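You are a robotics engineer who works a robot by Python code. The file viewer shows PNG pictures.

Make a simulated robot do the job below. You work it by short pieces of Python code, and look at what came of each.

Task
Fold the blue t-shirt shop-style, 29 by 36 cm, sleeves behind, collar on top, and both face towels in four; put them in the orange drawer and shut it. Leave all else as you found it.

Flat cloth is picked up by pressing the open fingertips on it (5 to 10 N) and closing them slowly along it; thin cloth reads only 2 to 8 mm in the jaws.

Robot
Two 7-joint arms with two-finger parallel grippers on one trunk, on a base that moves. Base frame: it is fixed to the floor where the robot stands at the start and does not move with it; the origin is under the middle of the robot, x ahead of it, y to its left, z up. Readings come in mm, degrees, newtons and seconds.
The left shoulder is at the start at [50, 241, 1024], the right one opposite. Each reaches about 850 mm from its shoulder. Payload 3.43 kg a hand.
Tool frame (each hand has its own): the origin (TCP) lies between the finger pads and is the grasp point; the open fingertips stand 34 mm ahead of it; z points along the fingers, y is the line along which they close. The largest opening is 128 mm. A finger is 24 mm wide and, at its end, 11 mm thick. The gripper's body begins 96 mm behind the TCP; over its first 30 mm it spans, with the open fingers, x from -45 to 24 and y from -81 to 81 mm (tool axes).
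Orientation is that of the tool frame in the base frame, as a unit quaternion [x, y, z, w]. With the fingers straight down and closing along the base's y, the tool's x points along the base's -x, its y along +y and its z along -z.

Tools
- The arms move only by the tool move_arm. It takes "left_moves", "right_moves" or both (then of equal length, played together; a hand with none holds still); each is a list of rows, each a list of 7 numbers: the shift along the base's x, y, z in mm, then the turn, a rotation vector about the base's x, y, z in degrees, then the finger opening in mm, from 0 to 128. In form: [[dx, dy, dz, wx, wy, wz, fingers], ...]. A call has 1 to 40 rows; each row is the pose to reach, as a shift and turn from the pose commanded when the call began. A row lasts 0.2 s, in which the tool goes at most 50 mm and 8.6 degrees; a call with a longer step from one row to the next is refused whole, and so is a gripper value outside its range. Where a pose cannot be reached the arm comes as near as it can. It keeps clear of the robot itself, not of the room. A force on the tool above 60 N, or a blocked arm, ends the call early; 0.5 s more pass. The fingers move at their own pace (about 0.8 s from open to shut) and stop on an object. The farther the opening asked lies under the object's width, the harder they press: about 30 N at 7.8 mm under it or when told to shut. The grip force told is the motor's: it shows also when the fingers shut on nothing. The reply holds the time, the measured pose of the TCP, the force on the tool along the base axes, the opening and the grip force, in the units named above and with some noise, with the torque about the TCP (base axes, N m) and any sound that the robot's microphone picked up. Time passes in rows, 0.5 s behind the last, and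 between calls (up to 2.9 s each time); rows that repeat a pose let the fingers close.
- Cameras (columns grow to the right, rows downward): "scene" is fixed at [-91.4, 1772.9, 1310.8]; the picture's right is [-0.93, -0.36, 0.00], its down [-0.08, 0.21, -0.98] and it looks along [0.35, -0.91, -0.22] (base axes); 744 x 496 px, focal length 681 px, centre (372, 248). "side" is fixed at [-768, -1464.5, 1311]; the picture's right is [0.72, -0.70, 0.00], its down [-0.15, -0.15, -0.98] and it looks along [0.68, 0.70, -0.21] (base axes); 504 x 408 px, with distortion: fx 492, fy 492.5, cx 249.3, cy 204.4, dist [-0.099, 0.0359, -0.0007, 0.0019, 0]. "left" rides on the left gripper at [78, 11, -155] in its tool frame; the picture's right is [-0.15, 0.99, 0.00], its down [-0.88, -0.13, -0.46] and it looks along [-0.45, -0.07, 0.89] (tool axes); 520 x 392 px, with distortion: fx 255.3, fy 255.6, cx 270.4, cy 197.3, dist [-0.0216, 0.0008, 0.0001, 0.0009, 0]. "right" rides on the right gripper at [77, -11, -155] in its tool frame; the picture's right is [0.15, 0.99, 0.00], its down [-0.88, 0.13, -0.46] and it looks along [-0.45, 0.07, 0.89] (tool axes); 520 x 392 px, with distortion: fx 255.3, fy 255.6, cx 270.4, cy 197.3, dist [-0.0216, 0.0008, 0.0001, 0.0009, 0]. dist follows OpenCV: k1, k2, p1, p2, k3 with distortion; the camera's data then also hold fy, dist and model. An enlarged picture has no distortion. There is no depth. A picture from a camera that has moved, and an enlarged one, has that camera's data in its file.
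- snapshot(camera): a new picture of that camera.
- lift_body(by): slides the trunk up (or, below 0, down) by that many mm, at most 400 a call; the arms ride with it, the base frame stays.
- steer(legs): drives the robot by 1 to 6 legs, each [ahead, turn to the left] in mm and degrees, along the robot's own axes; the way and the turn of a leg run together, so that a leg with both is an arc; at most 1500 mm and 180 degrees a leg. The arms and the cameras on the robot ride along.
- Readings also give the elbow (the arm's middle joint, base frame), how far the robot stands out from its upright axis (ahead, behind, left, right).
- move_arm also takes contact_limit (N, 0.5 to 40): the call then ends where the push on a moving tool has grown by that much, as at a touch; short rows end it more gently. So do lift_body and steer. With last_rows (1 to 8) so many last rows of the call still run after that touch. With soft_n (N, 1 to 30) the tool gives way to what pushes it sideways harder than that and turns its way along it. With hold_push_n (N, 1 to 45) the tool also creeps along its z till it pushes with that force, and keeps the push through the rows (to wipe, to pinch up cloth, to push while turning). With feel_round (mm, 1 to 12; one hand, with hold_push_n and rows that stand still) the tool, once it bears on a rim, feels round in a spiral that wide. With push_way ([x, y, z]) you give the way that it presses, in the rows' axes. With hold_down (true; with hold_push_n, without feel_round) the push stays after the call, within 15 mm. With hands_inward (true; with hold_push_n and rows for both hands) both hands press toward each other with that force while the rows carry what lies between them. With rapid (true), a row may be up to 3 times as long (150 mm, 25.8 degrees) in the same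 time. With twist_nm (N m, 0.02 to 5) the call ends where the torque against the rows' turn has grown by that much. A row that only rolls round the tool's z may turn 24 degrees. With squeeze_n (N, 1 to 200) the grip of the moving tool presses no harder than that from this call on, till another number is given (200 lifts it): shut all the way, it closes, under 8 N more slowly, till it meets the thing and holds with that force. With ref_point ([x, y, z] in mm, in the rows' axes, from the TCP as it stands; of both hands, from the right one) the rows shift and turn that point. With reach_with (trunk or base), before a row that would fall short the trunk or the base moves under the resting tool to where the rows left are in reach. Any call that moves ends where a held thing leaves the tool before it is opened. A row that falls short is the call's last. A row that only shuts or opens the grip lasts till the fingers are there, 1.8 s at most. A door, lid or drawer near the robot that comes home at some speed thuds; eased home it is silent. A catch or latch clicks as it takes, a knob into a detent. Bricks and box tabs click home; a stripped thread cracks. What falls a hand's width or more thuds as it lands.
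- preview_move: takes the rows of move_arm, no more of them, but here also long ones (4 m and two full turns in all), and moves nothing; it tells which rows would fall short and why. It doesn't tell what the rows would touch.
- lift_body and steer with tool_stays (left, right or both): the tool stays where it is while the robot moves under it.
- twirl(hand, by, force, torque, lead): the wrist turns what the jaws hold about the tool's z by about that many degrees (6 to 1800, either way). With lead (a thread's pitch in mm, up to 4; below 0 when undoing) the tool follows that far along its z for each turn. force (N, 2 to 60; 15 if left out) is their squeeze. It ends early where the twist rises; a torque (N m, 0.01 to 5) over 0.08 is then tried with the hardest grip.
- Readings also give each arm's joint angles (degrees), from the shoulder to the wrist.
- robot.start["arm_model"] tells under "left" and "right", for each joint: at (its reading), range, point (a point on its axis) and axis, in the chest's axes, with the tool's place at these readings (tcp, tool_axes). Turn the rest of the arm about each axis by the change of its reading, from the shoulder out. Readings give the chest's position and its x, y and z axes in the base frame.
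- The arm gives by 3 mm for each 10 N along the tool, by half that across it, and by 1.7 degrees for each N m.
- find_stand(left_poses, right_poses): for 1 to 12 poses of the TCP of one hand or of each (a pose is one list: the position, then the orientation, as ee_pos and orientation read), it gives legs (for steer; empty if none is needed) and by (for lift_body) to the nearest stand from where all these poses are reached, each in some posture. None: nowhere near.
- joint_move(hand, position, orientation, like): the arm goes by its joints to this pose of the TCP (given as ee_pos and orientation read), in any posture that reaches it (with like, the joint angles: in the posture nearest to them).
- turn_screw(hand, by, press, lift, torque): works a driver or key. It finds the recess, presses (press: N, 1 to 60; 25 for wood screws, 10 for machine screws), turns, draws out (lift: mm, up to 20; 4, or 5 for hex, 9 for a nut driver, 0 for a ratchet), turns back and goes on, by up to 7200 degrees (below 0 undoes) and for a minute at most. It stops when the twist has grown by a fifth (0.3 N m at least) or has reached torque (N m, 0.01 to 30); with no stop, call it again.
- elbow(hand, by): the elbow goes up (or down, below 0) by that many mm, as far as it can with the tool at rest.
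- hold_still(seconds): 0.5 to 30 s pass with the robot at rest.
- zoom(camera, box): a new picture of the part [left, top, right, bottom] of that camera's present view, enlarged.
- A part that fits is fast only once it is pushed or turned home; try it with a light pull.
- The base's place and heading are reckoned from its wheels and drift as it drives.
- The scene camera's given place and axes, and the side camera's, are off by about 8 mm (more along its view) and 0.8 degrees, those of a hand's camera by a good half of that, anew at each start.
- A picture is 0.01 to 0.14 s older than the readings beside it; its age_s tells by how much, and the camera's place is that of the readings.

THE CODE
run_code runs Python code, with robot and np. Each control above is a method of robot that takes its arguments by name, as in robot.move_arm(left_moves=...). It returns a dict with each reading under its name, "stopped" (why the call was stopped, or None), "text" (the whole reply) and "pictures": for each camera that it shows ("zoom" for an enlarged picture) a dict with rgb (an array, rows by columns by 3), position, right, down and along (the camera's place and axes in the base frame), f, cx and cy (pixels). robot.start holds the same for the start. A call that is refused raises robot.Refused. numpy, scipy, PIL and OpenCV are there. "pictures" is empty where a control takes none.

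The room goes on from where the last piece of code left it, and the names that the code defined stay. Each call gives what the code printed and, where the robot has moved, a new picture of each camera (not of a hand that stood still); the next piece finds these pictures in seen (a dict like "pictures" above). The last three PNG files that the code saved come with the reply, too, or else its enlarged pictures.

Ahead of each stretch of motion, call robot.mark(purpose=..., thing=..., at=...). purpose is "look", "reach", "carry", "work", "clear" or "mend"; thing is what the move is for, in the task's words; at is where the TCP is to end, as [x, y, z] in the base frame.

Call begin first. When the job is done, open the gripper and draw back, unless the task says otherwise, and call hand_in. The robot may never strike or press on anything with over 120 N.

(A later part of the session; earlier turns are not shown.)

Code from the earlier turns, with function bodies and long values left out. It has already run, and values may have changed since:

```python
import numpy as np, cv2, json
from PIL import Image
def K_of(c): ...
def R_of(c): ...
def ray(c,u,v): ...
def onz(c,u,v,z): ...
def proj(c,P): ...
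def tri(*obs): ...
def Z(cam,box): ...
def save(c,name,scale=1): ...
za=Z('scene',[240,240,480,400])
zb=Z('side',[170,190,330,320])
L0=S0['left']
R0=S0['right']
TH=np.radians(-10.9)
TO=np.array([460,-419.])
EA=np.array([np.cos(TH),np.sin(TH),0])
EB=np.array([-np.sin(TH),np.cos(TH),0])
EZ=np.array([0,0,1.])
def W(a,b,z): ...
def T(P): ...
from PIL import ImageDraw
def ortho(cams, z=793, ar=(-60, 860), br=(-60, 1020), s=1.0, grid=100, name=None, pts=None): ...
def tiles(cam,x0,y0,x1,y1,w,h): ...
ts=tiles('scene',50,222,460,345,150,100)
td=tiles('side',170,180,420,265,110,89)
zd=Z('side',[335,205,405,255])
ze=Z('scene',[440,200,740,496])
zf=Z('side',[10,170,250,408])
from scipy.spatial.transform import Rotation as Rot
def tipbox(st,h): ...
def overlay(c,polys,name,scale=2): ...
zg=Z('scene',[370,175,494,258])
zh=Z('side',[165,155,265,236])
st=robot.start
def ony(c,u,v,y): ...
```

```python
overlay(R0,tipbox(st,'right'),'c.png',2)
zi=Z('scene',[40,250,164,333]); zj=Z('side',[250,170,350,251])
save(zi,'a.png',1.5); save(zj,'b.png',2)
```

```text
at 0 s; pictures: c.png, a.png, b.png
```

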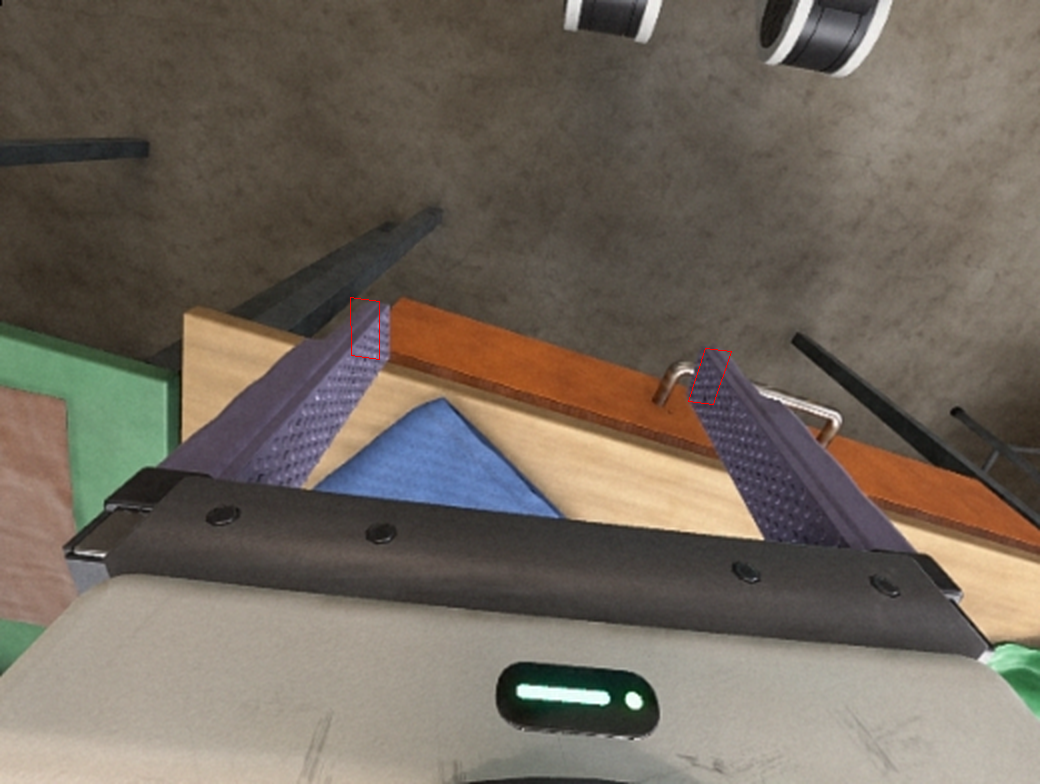

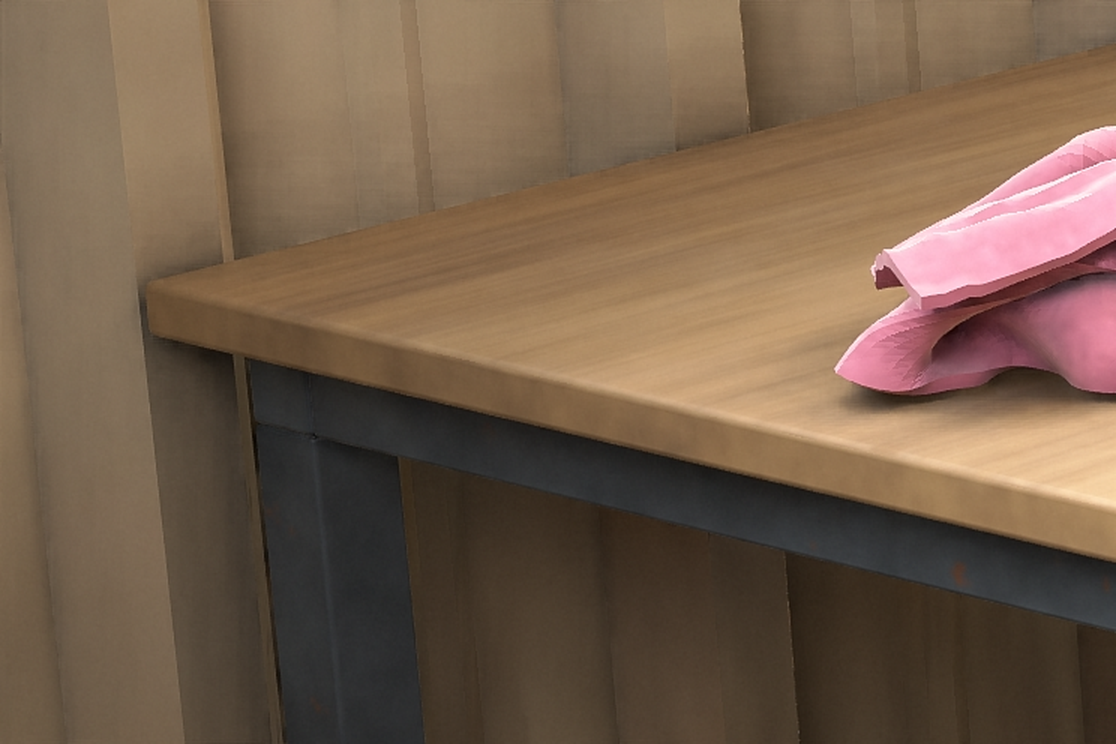

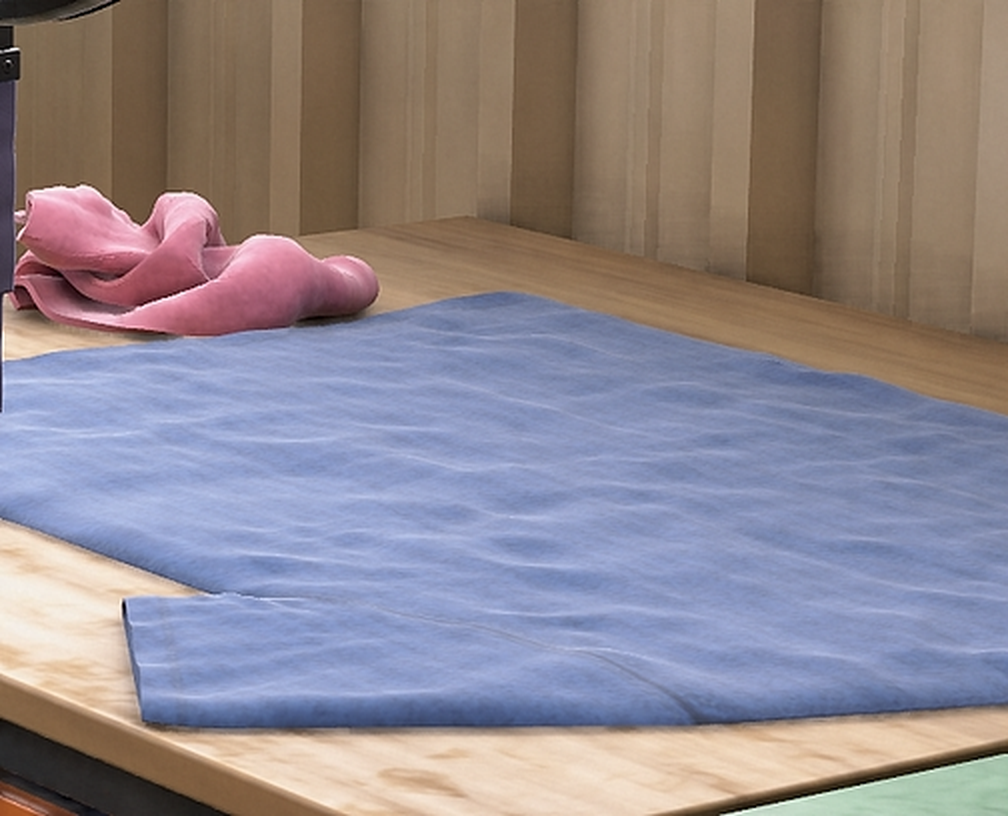

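```python
from scipy.optimize import least_squares
def corr(c,x):
    c=dict(c); R=R_of(c); dR=Rot.from_rotvec(np.radians(x[:3])).as_matrix()
    R2=dR@R; c['position']=np.array(c['position'])+R.T@x[3:6]
    c['right'],c['down'],c['along']=R2; return c
names=['scene','side','left','right']
tl=tipbox(st,'left');tr=tipbox(st,'right')
def px(u,v,s): return ((u+.5)/s-.5,(v+.5)/s-.5)
known=[('scene',zg,tl[1].mean(0),px(337,440,1.5),1.5),('scene',zg,tl[0].mean(0),px(486,361,1.5),1.5),('scene',zg,tr[1].mean(0),px(696,477,1.5),1.5),('scene',zg,tr[0].mean(0),px(802,406,1.5),1.5),
('side',zh,tr[0].mean(0),px(825,567,2),1.5),('side',zh,tr[1].mean(0),px(563,509,2),1.5),
('left',L0,(tl[0][0]+tl[0][1])/2,px(398,382,2),1.2),('left',L0,(tl[1][0]+tl[1][1])/2,px(709,338,2),1.2),('left',L0,(tr[1][2]+tr[1][3])/2*0+ (tr[1][2]+tr[1][3])/2,px(128,340,2),2),
('right',R0,(tr[0][0]+tr[0][1])/2,px(390,333,2),1.2),('right',R0,(tr[1][0]+tr[1][1])/2,px(697,374,2),1.2)]
obs=[('scene',za,'FR',(660,31),1.2),('scene',zg,'FR',px(748,673,1.5),1.5),('side',zb,'FR',(391,204),1.2),('right',R0,'FR',px(184,314,2),1),
('scene',za,'FL',(88,282),1.5),('left',L0,'FL',px(1001,429,2),1),('scene',zi,'BL',px(146,281,1.5),2),('side',zj,'BL',px(470,216,2),2),
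('scene',za,'dTL',(178,301),1.5),('side',zb,'dTL',(54,98),1.5),('scene',za,'dTR',(607,98),1.5),('side',zb,'dTR',(336,219),1.5),('left',L0,'dTR',px(120,386,2),1.5),
('scene',za,'dBL',(181,458),1.5),('side',zb,'dBL',(56,176),1.5),('scene',za,'dBR',(606,215),1.5),('side',zb,'dBR',(336,326),1.5),('left',L0,'dBR',px(193,338,2),1),('right',R0,'dBR',px(400,298,2),1),
('scene',za,'hL',(374,275),2),('side',zb,'hL',(140,177),2),('left',L0,'hL',px(574,373,2),1),
('scene',za,'hR',(477,221),2),('side',zb,'hR',(209,210),2),('left',L0,'hR',px(407,370,2),1),('right',R0,'hR',px(659,401,2),1),
('scene',za,'sl',(578,62),2),('side',zj,'sl',px(143,720,2),2),('left',L0,'sl',px(155,412,2),1),('right',R0,'sl',px(443,398,2),1)]
def model(x):
    ox,oy,th,zt,Wb,Da,da,b0,b1,z0,z1_,hb0,hb1,hz=x[24:38]
    ea=np.array([np.cos(th),np.sin(th),0]);eb=np.array([-np.sin(th),np.cos(th),0])
    f=lambda a,b,z: np.array([ox,oy,z])+a*ea+b*eb
    return dict(FR=f(0,0,zt),FL=f(0,Wb,zt),BL=f(Da,Wb,zt),dTL=f(da,b1,z1_),dTR=f(da,b0,z1_),dBL=f(da,b1,z0),dBR=f(da,b0,z0),hL=f(da,hb1,hz),hR=f(da,hb0,hz),sl=x[38:41])
def res(x):
    r=[];P=model(x)
    for n,c,p,uv,s in known: r+=list((proj(corr(c,x[6*names.index(n):][:6]),p)[0]-uv)/s)
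    for n,c,k,uv,s in obs: r+=list((proj(corr(c,x[6*names.index(n):][:6]),P[k])[0]-uv)/s)
    for i in range(4):
        s=1 if i<2 else .6
        r+=list(x[6*i:6*i+3]/(0.5*s))+list(x[6*i+3:6*i+6]/(np.array([5,5,10])*s))
    return np.array(r)
x0=np.r_[np.zeros(24),460,-419,TH,790,945,770,5,100,835,612,742,385,565,681,500,-240,795]
sol=least_squares(res,x0);x=sol.x
np.set_printoptions(precision=2,suppress=True,linewidth=150)
print(x[:24].reshape(4,6));print(x[24:],np.degrees(x[26]));print(sol.fun[:2*(len(known)+len(obs))].reshape(-1,2).T)
CAL={n:x[6*i:6*i+6].copy() for i,n in enumerate(names)}
```

```text
[[-0.09  0.32  0.09  7.03  1.78  4.55]
 [-0.24 -0.01 -0.18  0.75  0.72  3.6 ]
 [ 0.04  0.3  -0.35 -2.31 -1.78 -7.17]
 [ 0.13  0.09 -0.34 -1.78  0.08 -7.23]]
[ 462.39 -419.74   -0.19  797.12  948.86  775.63    7.11  109.14  839.11  617.76  746.5   383.17  564.81  685.55  501.19 -238.88  800.45] -10.679152757765138
[[ 0.18  0.42 -0.32  0.    0.    0.12  1.02 -0.75 -0.51  0.01 -0.3   0.27 -0.69 -0.08 -0.57  0.56  0.31 -0.17 -0.4  -0.17 -0.27  0.77 -0.06 -1.26
   0.43 -0.   -0.25 -0.68  0.73  0.66 -0.61  1.04 -0.07 -0.17  0.8  -0.09 -0.08 -0.1   0.01 -0.44  0.32]
 [ 0.77 -0.15 -0.53 -0.67  0.04 -0.28 -0.46 -0.04  0.16  0.01 -0.16  0.55  0.62 -0.23 -0.58 -0.34  0.85 -0.1  -0.18  0.34 -0.75 -0.44  1.1  -0.19
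  -0.03  0.58 -0.44 -0.49  0.31 -0.55  0.19  0.08  0.15  0.07  0.13 -0.88  1.47  0.12  0.2   0.05  0.14]]
at 0 s; pictures: none, as the robot has not moved
```

```python
TH=x[26]; TO=np.array(x[24:26]); ZT=797.
EA=np.array([np.cos(TH),np.sin(TH),0]); EB=np.array([-np.sin(TH),np.cos(TH),0])
def C(c,n): return corr(c,CAL[n])
ortho([C(c,'scene') for c in ts],z=802,name='o_scene.png'); ortho([C(c,'side') for c in td],z=802,name='o_side.png')
print(T([0,0,0]))
```

```text
[-532.17  326.78    0.  ]
at 0 s; pictures: o_scene.png, o_side.png
```

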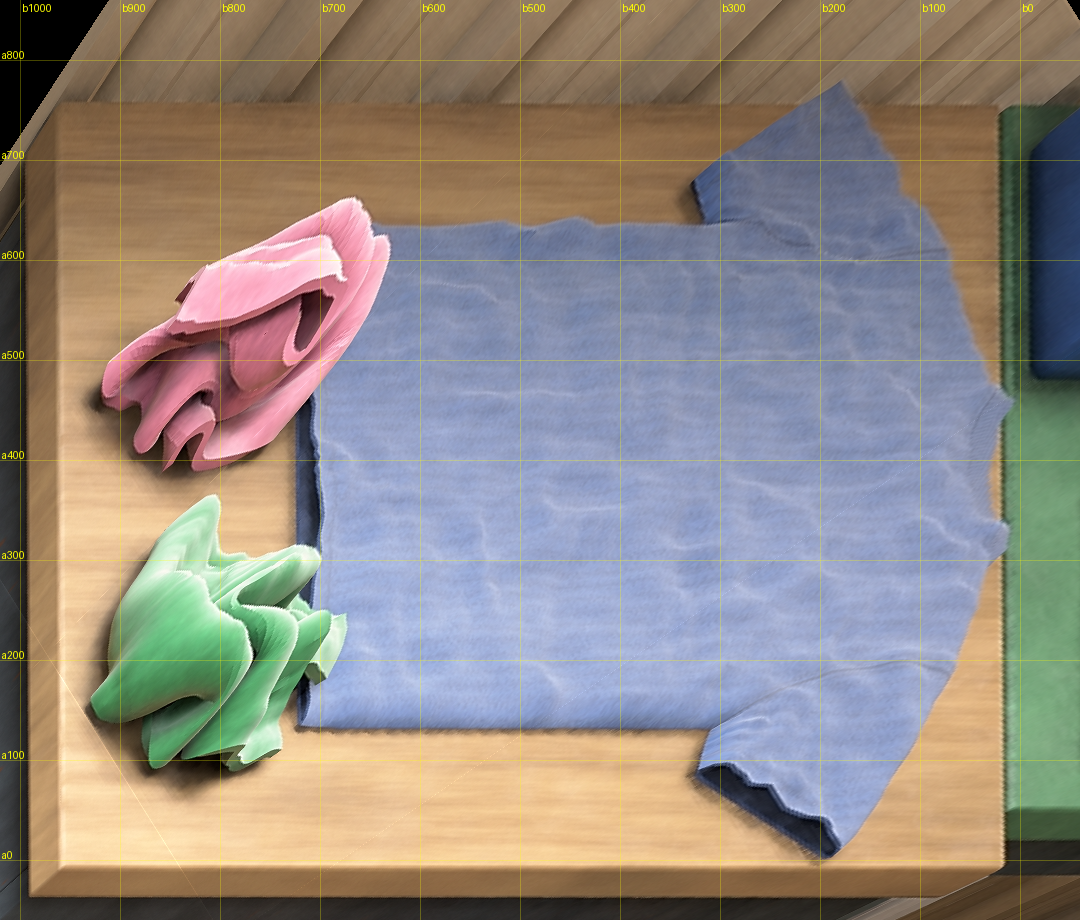

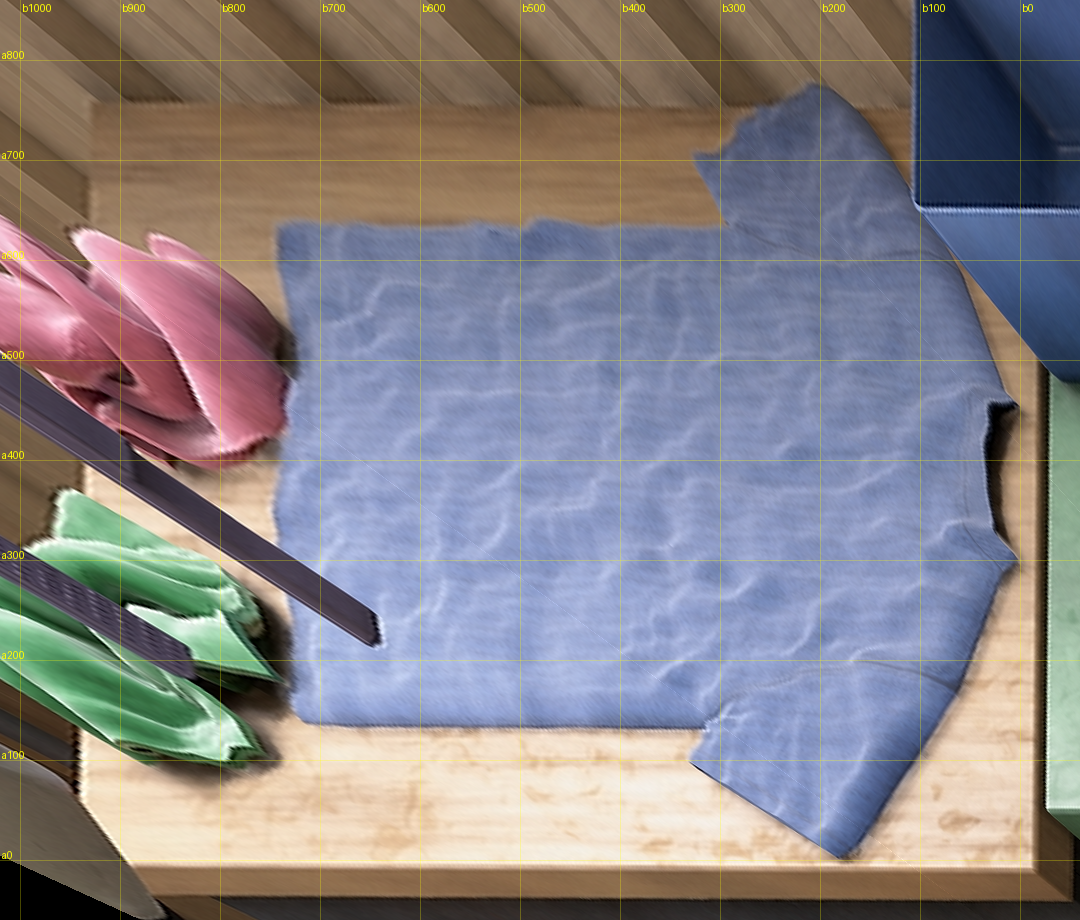

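```python
ST=robot.start
DR=np.zeros(3)   # drift: odom = true rotated by DR[2] about the table origin + DR[:2] (table axes)
def Rz(deg): return Rot.from_euler('z',deg,degrees=True).as_matrix()
def RTW(): return Rz(np.degrees(TH)+DR[2])
def Wo(p):  # table -> odometry base frame
    return np.array([TO[0],TO[1],0])+DR[0]*EA+DR[1]*EB+RTW()@np.array(p,float)
def To(P):
    return RTW().T@(np.array(P,float)-np.array([TO[0],TO[1],0])-DR[0]*EA-DR[1]*EB)
R_DOWN=np.array([[-1,0,0],[0,1,0],[0,0,-1.]])
def ori(yaw=0,tilt=0,tdir=0):
    # table-frame orientation: yaw about z, then fingers leaned by tilt toward the direction tdir (0=+a, 90=+b)
    d=np.array([np.cos(np.radians(tdir)),np.sin(np.radians(tdir)),0]); ax=np.cross([0,0,-1.],d)
    return Rot.from_rotvec(ax*np.radians(tilt)).as_matrix()@Rz(yaw)@R_DOWN
def cur(h,s=None):
    s=s or ST
    R=RTW().T@Rot.from_quat(s[h+'_orientation']).as_matrix(); p=To(s[h+'_ee_pos'])
    return p+R[:,2]*34,R,s[h+'_width']
def stand(s=None):
    s=s or ST
    x_,y_,hd=s['robot x, y, heading']; p=To([x_,y_,0]); return p[0],p[1],hd-np.degrees(TH)-DR[2],s['chest position'][2]
GRIP={'left':128,'right':128}
from scipy.spatial.transform import Slerp
def densify(paths,step=45,ang=8.0,start=None):
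    # paths: {hand:[(tip,R,open[,n])...]} equal length -> per-hand list of (tip,R,open)
    hs=list(paths); prev={h:(start[h] if start else cur(h)[:2]+(GRIP[h],)) for h in hs}; out={h:[] for h in hs}
    for i in range(len(paths[hs[0]])):
        n=1
        for h in hs:
            w=paths[h][i]; p0,R0_,g0=prev[h]
            d=np.linalg.norm((np.array(w[0])-w[1][:,2]*34)-(p0-R0_[:,2]*34)); a=np.degrees(Rot.from_matrix(w[1]@R0_.T).magnitude())
            n=max(n,int(np.ceil(d/step)),int(np.ceil(a/ang)),w[3] if len(w)>3 else 1)
        for h in hs:
            w=paths[h][i]; p0,R0_,g0=prev[h]; sl=Slerp([0,1],Rot.from_matrix([R0_,w[1]]))
            for k in range(1,n+1):
                t=k/n; out[h].append((p0+(np.array(w[0],float)-p0)*t,sl(t).as_matrix(),g0+(w[2]-g0)*t))
            prev[h]=(np.array(w[0],float),w[1],w[2])
    return out
def rows_of(h,seq):
    p0=np.array(ST[h+'_ee_pos']);R0_=Rot.from_quat(ST[h+'_orientation']).as_matrix();rows=[]
    for tip,R,g in seq:
        p=Wo(np.array(tip)-R[:,2]*34); rv=Rot.from_matrix(RTW()@R@R0_.T).as_rotvec(degrees=True)
        rows.append([float(v) for v in (*(p-p0),*rv,min(128,max(0,g)))])
    return rows
def report(r,hs=('left','right')):
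    print('t',r['clock'],'stopped',r['stopped'],'stand',np.round(stand(r),1))
    for h in hs:
        p,R,g=cur(h,r); print(' ',h,'tip',p.round(1),'z',R[:,2].round(2),'x',R[:,0].round(2),'open',g,'grip',r[h+'_finger_force'],'F',(RTW().T@np.array(r[h+'_wrist_force'])).round(1),'q',np.round(r[h+'_joint angles']).astype(int).tolist())
    ex=[l for l in r['text'].split('\n') if not l.startswith(('clock','left_','right_','trunk travel','robot x','stands out','chest '))]
    if ex: print('  ',' | '.join(ex))
def go(paths,step=45,ang=8.0,quiet=False,**kw):
    global ST
    seq=densify(paths,step,ang); args={h+'_moves':rows_of(h,seq[h]) for h in seq}
    r=robot.move_arm(**args,**kw); ST=r
    for h in seq: GRIP[h]=seq[h][-1][2]
    if not quiet: report(r,list(seq))
    return r
def emu(seq,std):
    # express poses planned for the stand std=(a,b,heading,chest z) as seen from the present stand
    a0,b0,h0,z0=stand(); Rr=Rz(h0-std[2])
    return [(np.array([a0,b0,z0])+Rr@(np.array(w[0],float)-np.array([std[0],std[1],std[3]])),Rr@w[1],w[2]) for w in seq]
def pv(paths,std=None):
    args={h+'_moves':rows_of(h,emu(s,std) if std else [w[:3] for w in s]) for h,s in paths.items()}
    r=robot.preview_move(**args); print(r['text']); return r
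def drive(legs,**kw):
    global ST
    ST=robot.steer(legs=legs,**kw); report(ST); return ST
def lift(by,**kw):
    global ST
    ST=robot.lift_body(by=by,**kw); report(ST); return ST
print(stand())
for yl,yr in((-90,90),(90,-90)):
    Rl=ori(yl);Rr_=ori(yr)
    r=pv({'left':[((160,700,900),Rl,44),((160,700,797),Rl,44),((-20,700,830),Rl,0),((40,700,870),Rl,0),((100,700,815),Rl,0),((150,700,815),Rl,40)],
    'right':[((41,190,900),Rr_,44),((41,190,797),Rr_,44),((-140,190,830),Rr_,0),((40,190,970),Rr_,0),((215,190,815),Rr_,0),((255,190,815),Rr_,40)]},(-400,340,0,1140))
print(r.keys())
```

```text
(np.float64(-531.5185800408088), np.float64(330.3632283125606), np.float64(10.479152757765139), 1023.6)
left hand would fall short: row 1, 2, 3, 4, 5, 6 (row 1: joint 7 at its end (1 is at the shoulder); short by 187.0 mm and 49.0 degrees; another posture of the arm reaches the last pose; with reach_with the robot looks for a place from which the rows are in reach)
right hand would fall short: row 1, 2, 3, 4, 5, 6 (row 1: joint 7 at its end (1 is at the shoulder); short by 51.0 mm and 29.0 degrees; the last pose is in reach with the trunk moved by -50.0 mm; with reach_with the robot looks for a place from which the rows are in reach)
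right hand would fall short: row 6 (row 6: the arm is stretched; short by 4.0 mm and 0.0 degrees; no clear posture reaches the last pose from here; it does with the base 100.0 mm ahead and 0.0 to the left; it does with the tool turned by [11.0, -11.0, 0.0] degrees about the base axes; with reach_with the robot looks for a place from which the rows are in reach)
dict_keys(['stopped', 'text', 'right hand would fall short', 'pictures'])
at 0 s; pictures: scene, side
```

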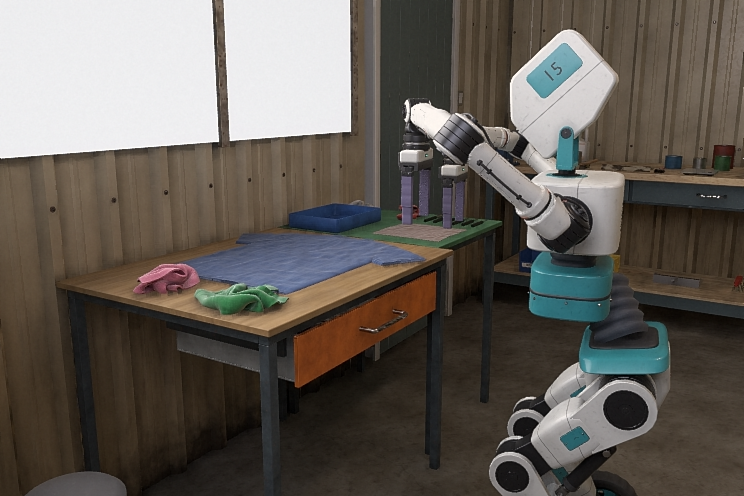

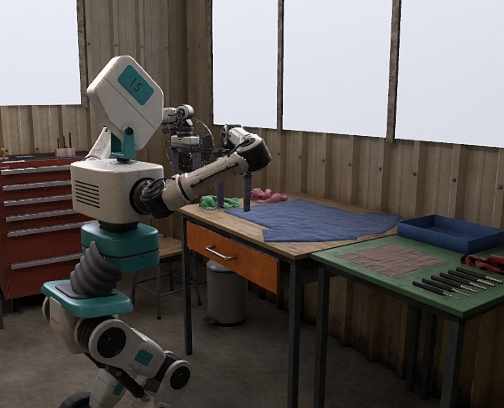

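```python
robot.mark(purpose='reach',thing='blue t-shirt',at=Wo([160,700,880]).tolist())
drive([[142,-10.5]])
lift(115)
RL=ori(90);RR=ori(-90)
go({'left':[((160,700,880),RL,46)],'right':[((42,192,880),RR,46)]})
```

```text
t 1.6 stopped None stand [-388.   342.4   -0.1 1023.6]
  left tip [ 30.4 466.3 996.6] z [ 0.  0. -1.] x [-1.  0.  0.] open 128.1 grip 0.0 F [-0.6  0.1 -2.5] q [134, 28, -106, 90, -52, 97, -121]
  right tip [  9.8 160.2 933.2] z [-0.  0. -1.] x [-1.  0.  0.] open 128.1 grip 0.0 F [-0.8 -0.  -1.1] q [124, 43, -99, 106, -62, 97, -117]
t 3.6 stopped None stand [-392.5  342.3   -0.2 1138.2]
  left tip [  30.7  466.4 1111.3] z [ 0.  0. -1.] x [-1.  0.  0.] open 128.1 grip 0.0 F [-0.4  2.6 -1.9] q [134, 28, -106, 90, -52, 97, -121]
  right tip [  10.5  159.8 1047.4] z [-0.  0. -1.] x [-1.  0.  0.] open 128.1 grip 0.0 F [ 0.4 -0.7  0.3] q [124, 43, -99, 106, -62, 97, -117]
t 7.1 stopped None stand [-392.6  342.3   -0.2 1138.5]
  left tip [159.9 699.6 880.4] z [-0.  0. -1.] x [-0.01 -1.   -0.  ] open 45.6 grip 0.1 F [-0.7  3.2 -3.1] q [112, 44, -126, 73, -69, 76, -69]
  right tip [ 40.3 192.6 881. ] z [-0. -0. -1.] x [-0.  1. -0.] open 45.9 grip 0.1 F [-1.  -0.8  1. ] q [114, 34, -117, 107, -74, 72, -24]
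   left joints allow a turn about the tool's z of: [100.0, -240.0] | right joints allow a turn about the tool's z of: [210.0, -150.0]
at 7 s; pictures: scene, right, left, side
```

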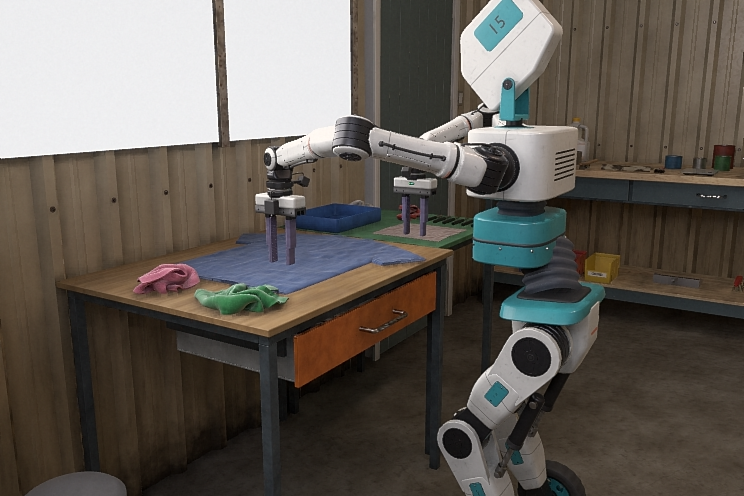

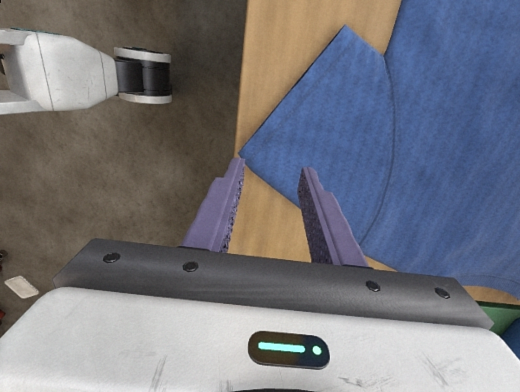

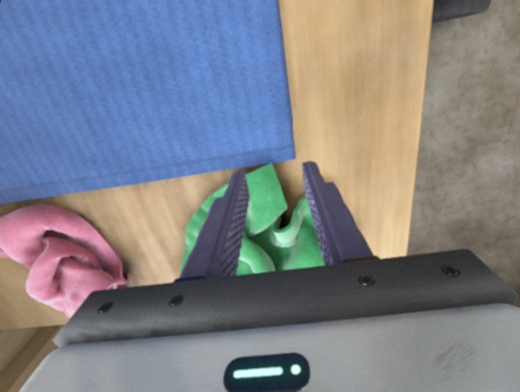

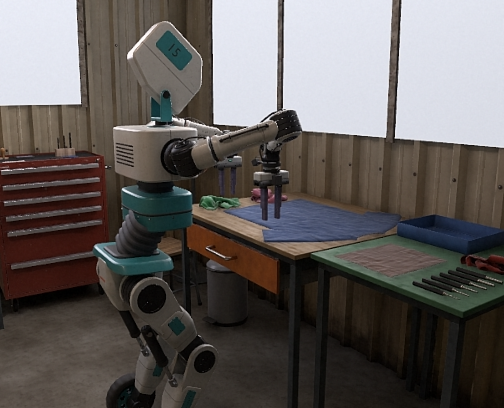

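```python
def HC(c,n):
    # hand camera, corrected, carried from the odometry frame into the true frame
    c=corr(c,CAL[n]); Rt=Rz(np.degrees(TH))@RTW().T
    p=To(c['position']); c['position']=W(*p)
    c['right'],c['down'],c['along']=[Rt@np.array(c[k]) for k in('right','down','along')]
    return c
def hv(n,c=None,z=801,ar=None,br=None,s=2.5,grid=50,name=None,pts=None):
    c=c or seen[n]; p=cur(n)[0]
    ar=ar or (p[0]-180,p[0]+180); br=br or (p[1]-200,p[1]+200)
    return ortho(HC(c,n),z=z,ar=ar,br=br,s=s,grid=grid,name=name or n+'.png',pts=pts)
hv('left',pts=[cur('left')[0]]);hv('right',pts=[cur('right')[0]])
def truetips(s=None):
    s=s or ST; out=[]
    for h in('left','right'):
        for P in tipbox(s,h): out.append(np.array([W(*To(p)) for p in P]))
    return out
zz=C(Z('scene',[240,190,440,290]),'scene'); overlay(zz,truetips(),'a.png',1.5)
```

```text
at 7 s; pictures: left.png, right.png, a.png
```

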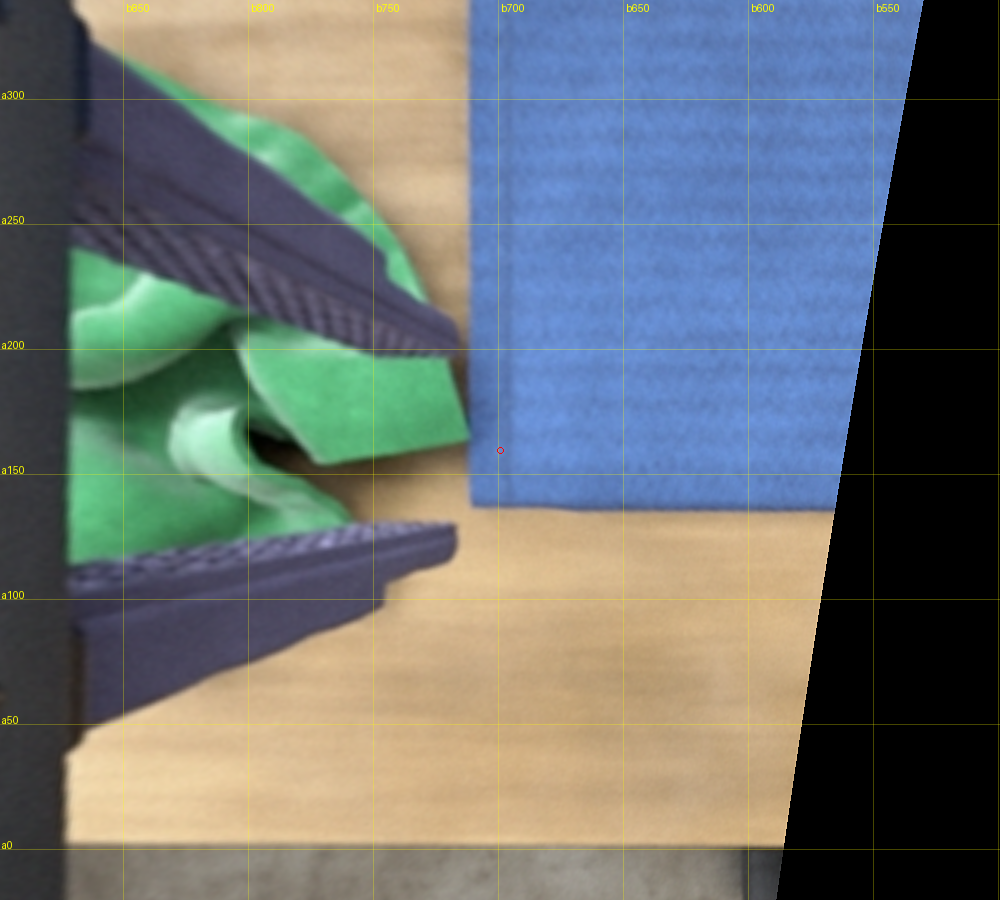

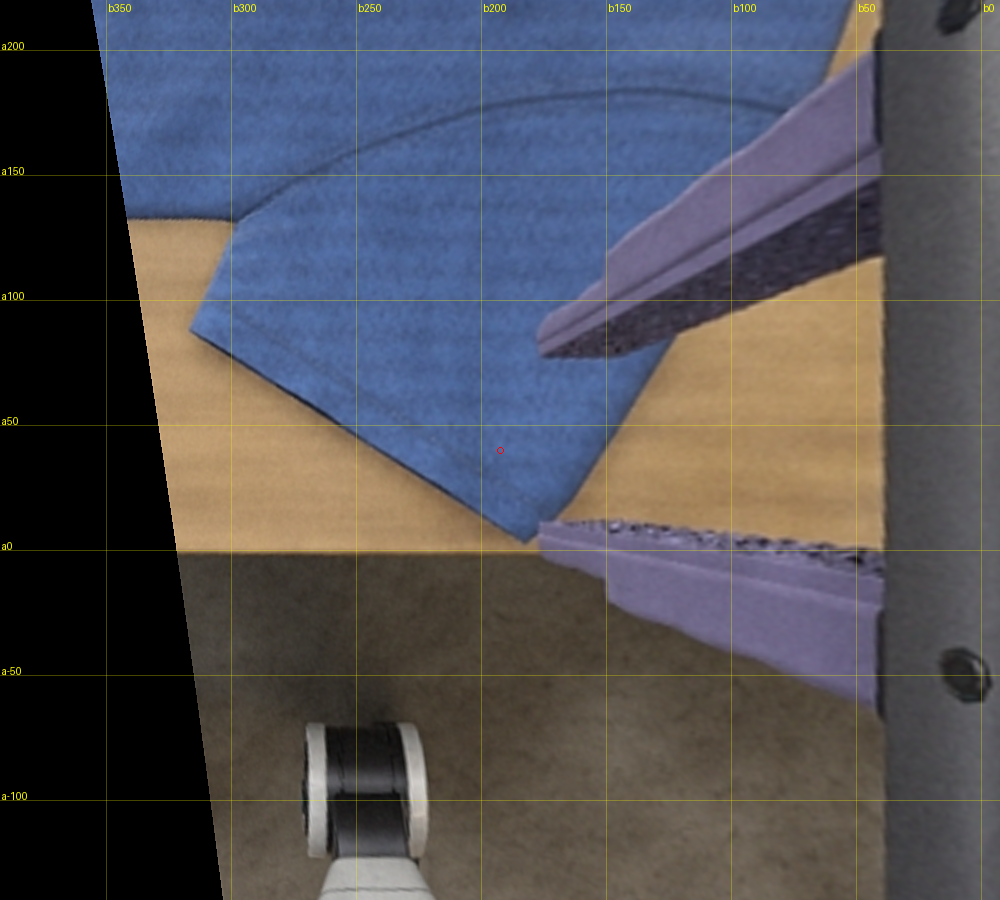

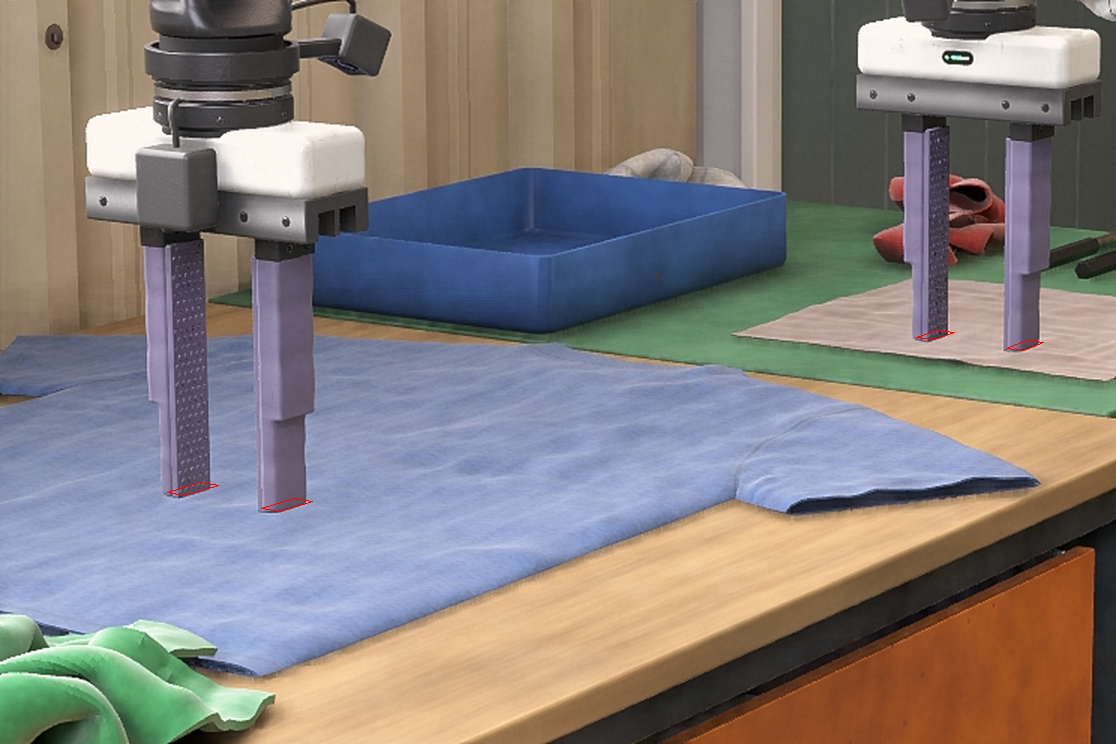

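```python
robot.mark(purpose='reach',thing='blue t-shirt',at=Wo([166,684,832]).tolist())
pl=np.array([166,684,809.]);pr=np.array([43,190,809.])
go({'left':[((166,684,840),RL,46),(pl,RL,46,2)],'right':[((43,190,840),RR,46),(pr,RR,46,2)]})
r=go({'left':[(pl,RL,46,7)],'right':[(pr,RR,46,7)]},hold_push_n=8)
```

```text
t 8.2 stopped None stand [-392.5  342.3   -0.2 1138.8]
  left tip [166.1 684.7 808.6] z [ 0. -0. -1.] x [ 0. -1.  0.] open 45.6 grip 0.1 F [-1.7  2.8 -0.1] q [103, 42, -126, 71, -70, 68, -68]
  right tip [ 43.4 190.  808.8] z [ 0.  0. -1.] x [-0.  1.  0.] open 45.9 grip 0.0 F [-0.9 -0.9 -0.2] q [107, 32, -122, 106, -82, 64, -23]
   left joints allow a turn about the tool's z of: [100.0, -240.0] | right joints allow a turn about the tool's z of: [200.0, -150.0]
t 9.7 stopped None stand [-392.5  342.3   -0.2 1138.8]
  left tip [166.3 684.1 801.4] z [ 0.  0. -1.] x [ 0.01 -1.   -0.  ] open 45.6 grip 0.1 F [-3.8  4.1  7.7] q [102, 41, -126, 70, -71, 68, -67]
  right tip [ 43.5 189.8 802.4] z [-0. -0. -1.] x [ 0.01  1.   -0.  ] open 46.2 grip 0.5 F [-0.8 -1.7  9.5] q [106, 32, -122, 105, -82, 64, -22]
   left joints allow a turn about the tool's z of: [100.0, -240.0] | right joints allow a turn about the tool's z of: [200.0, -150.0]
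at 10 s; pictures: scene, right, left, side
```

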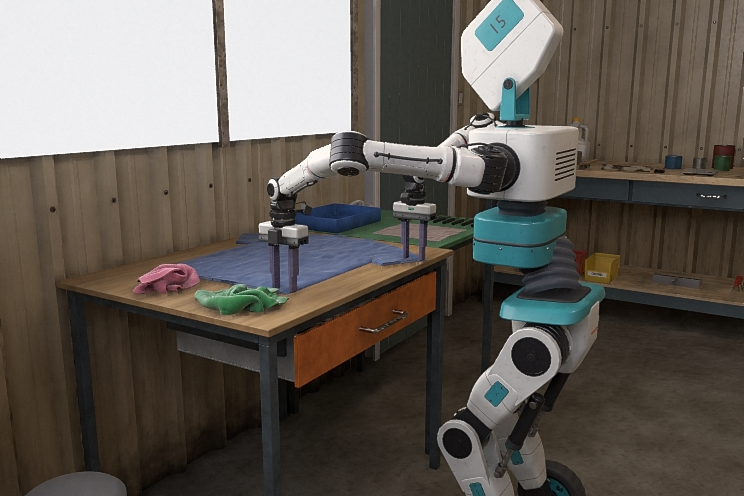

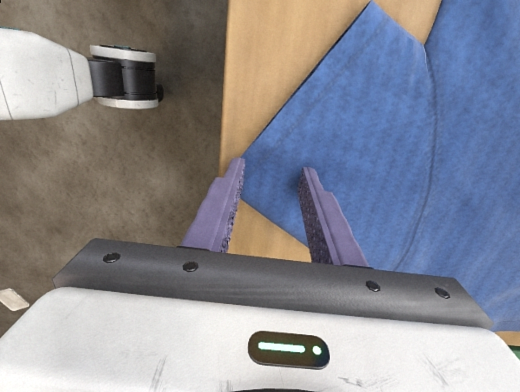

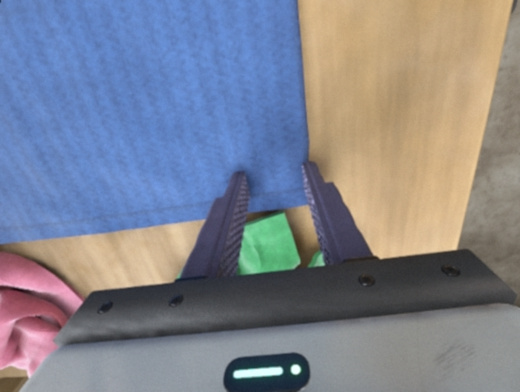

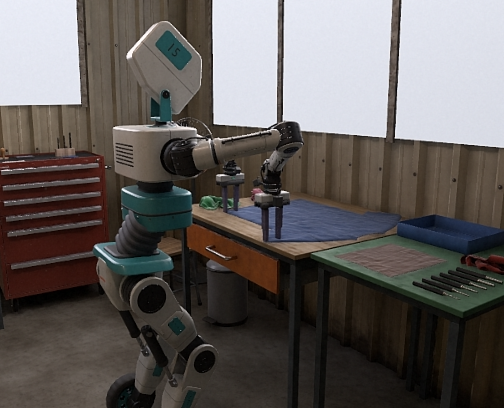

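```python
def pinch(hs,n=9,push=8,**kw):
    return go({h:[(cur(h)[0],cur(h)[1],0,n),(cur(h)[0],cur(h)[1],0,2)] for h in hs},hold_push_n=push,**kw)
robot.mark(purpose='reach',thing='blue t-shirt',at=Wo([166,684,835]).tolist())
r=pinch(['left','right'])
za_=Z('left',[190,100,370,260]); zb_=Z('right',[190,100,370,260]); zc_=Z('scene',[250,235,450,310])
```

```text
t 23.9 stopped None stand [-392.5  342.3   -0.2 1138.9]
  left tip [167.5 682.8 801.6] z [ 0.01  0.   -1.  ] x [ 0.01 -1.   -0.  ] open 5.4 grip 6.6 F [0.3 0.2 7.7] q [102, 41, -126, 70, -71, 68, -67]
  right tip [ 43.7 190.3 802.4] z [ 0.  0. -1.] x [0. 1. 0.] open 3.9 grip 29.6 F [-0.4  0.7  8. ] q [106, 32, -122, 105, -83, 64, -22]
   left joints allow a turn about the tool's z of: [100.0, -240.0] | right joints allow a turn about the tool's z of: [200.0, -150.0]
at 24 s; pictures: scene, right, left, side, 036_zoom.png, 037_zoom.png, 038_zoom.png
```

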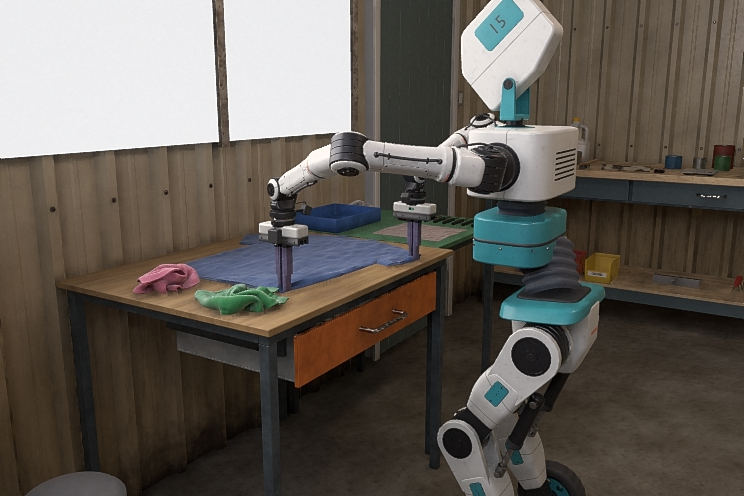

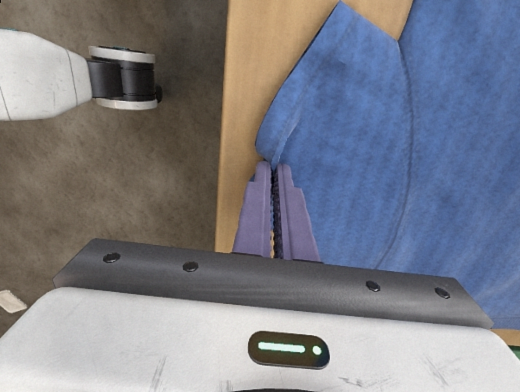

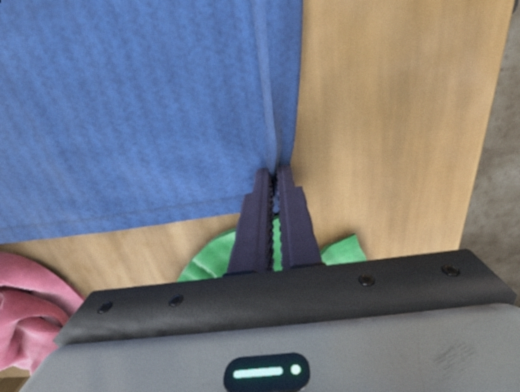

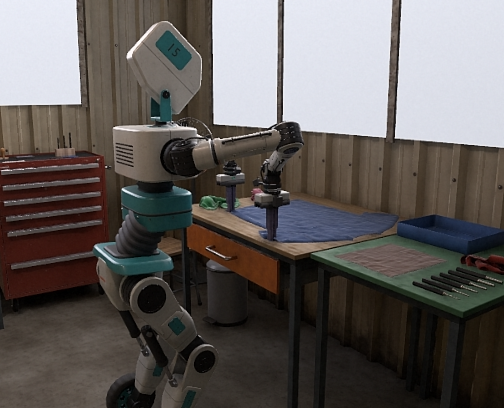

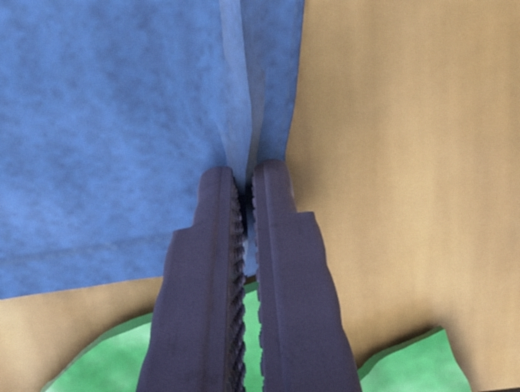

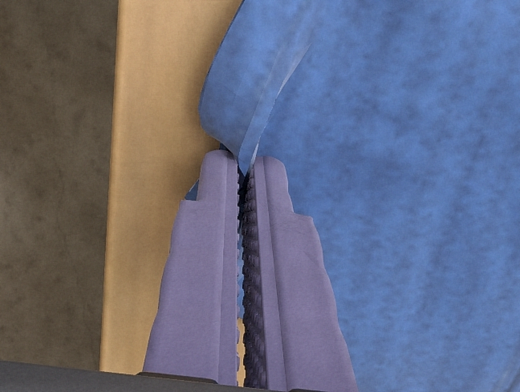

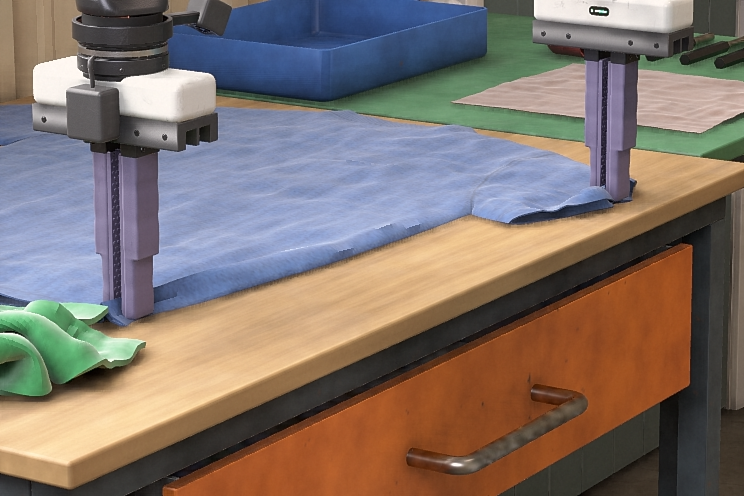

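```python
robot.mark(purpose='work',thing='blue t-shirt',at=Wo([66,684,860]).tolist())
r=go({'left':[((160,684,815),RL,0,2),((120,684,826),RL,0,3),((66,684,828),RL,0,3)],'right':[((37,190,815),RR,0,2),((-3,190,828),RR,0,3),((-57,190,835),RR,0,3)]})
def sc(z=802,name='o_scene.png',ar=(-120,800),br=(-60,1020),s=1.0,grid=100,pts=None):
    cs=[C(c,'scene') for c in tiles('scene',50,222,460,345,150,100)]
    ortho(cs,z=z,name=name,ar=ar,br=br,s=s,grid=grid,pts=pts); return cs
def sd(z=802,name='o_side.png',ar=(-120,800),br=(-60,1020),s=1.0,grid=100,pts=None):
    cs=[C(c,'side') for c in tiles('side',170,180,420,265,110,89)]
    ortho(cs,z=z,name=name,ar=ar,br=br,s=s,grid=grid,pts=pts); return cs
sc();sd()
```

```text
t 26.4 stopped None stand [-392.6  342.3   -0.2 1138.4]
  left tip [ 64.5 684.8 822.7] z [-0.01  0.   -1.  ] x [-0. -1. -0.] open 5.4 grip 6.0 F [ 1.1  2.1 -1.1] q [108, 60, -122, 100, -83, 73, -54]
  right tip [-57.3 189.6 831.4] z [-0. -0. -1.] x [ 0.01  1.   -0.  ] open 3.6 grip 30.2 F [-1.3  0.8 -0.5] q [113, 38, -123, 128, -86, 65, -6]
   left joints allow a turn about the tool's z of: [120.0, -230.0] | right joints allow a turn about the tool's z of: [180.0, -160.0]
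at 27 s; pictures: scene, right, left, side, o_scene.png, o_side.png
```

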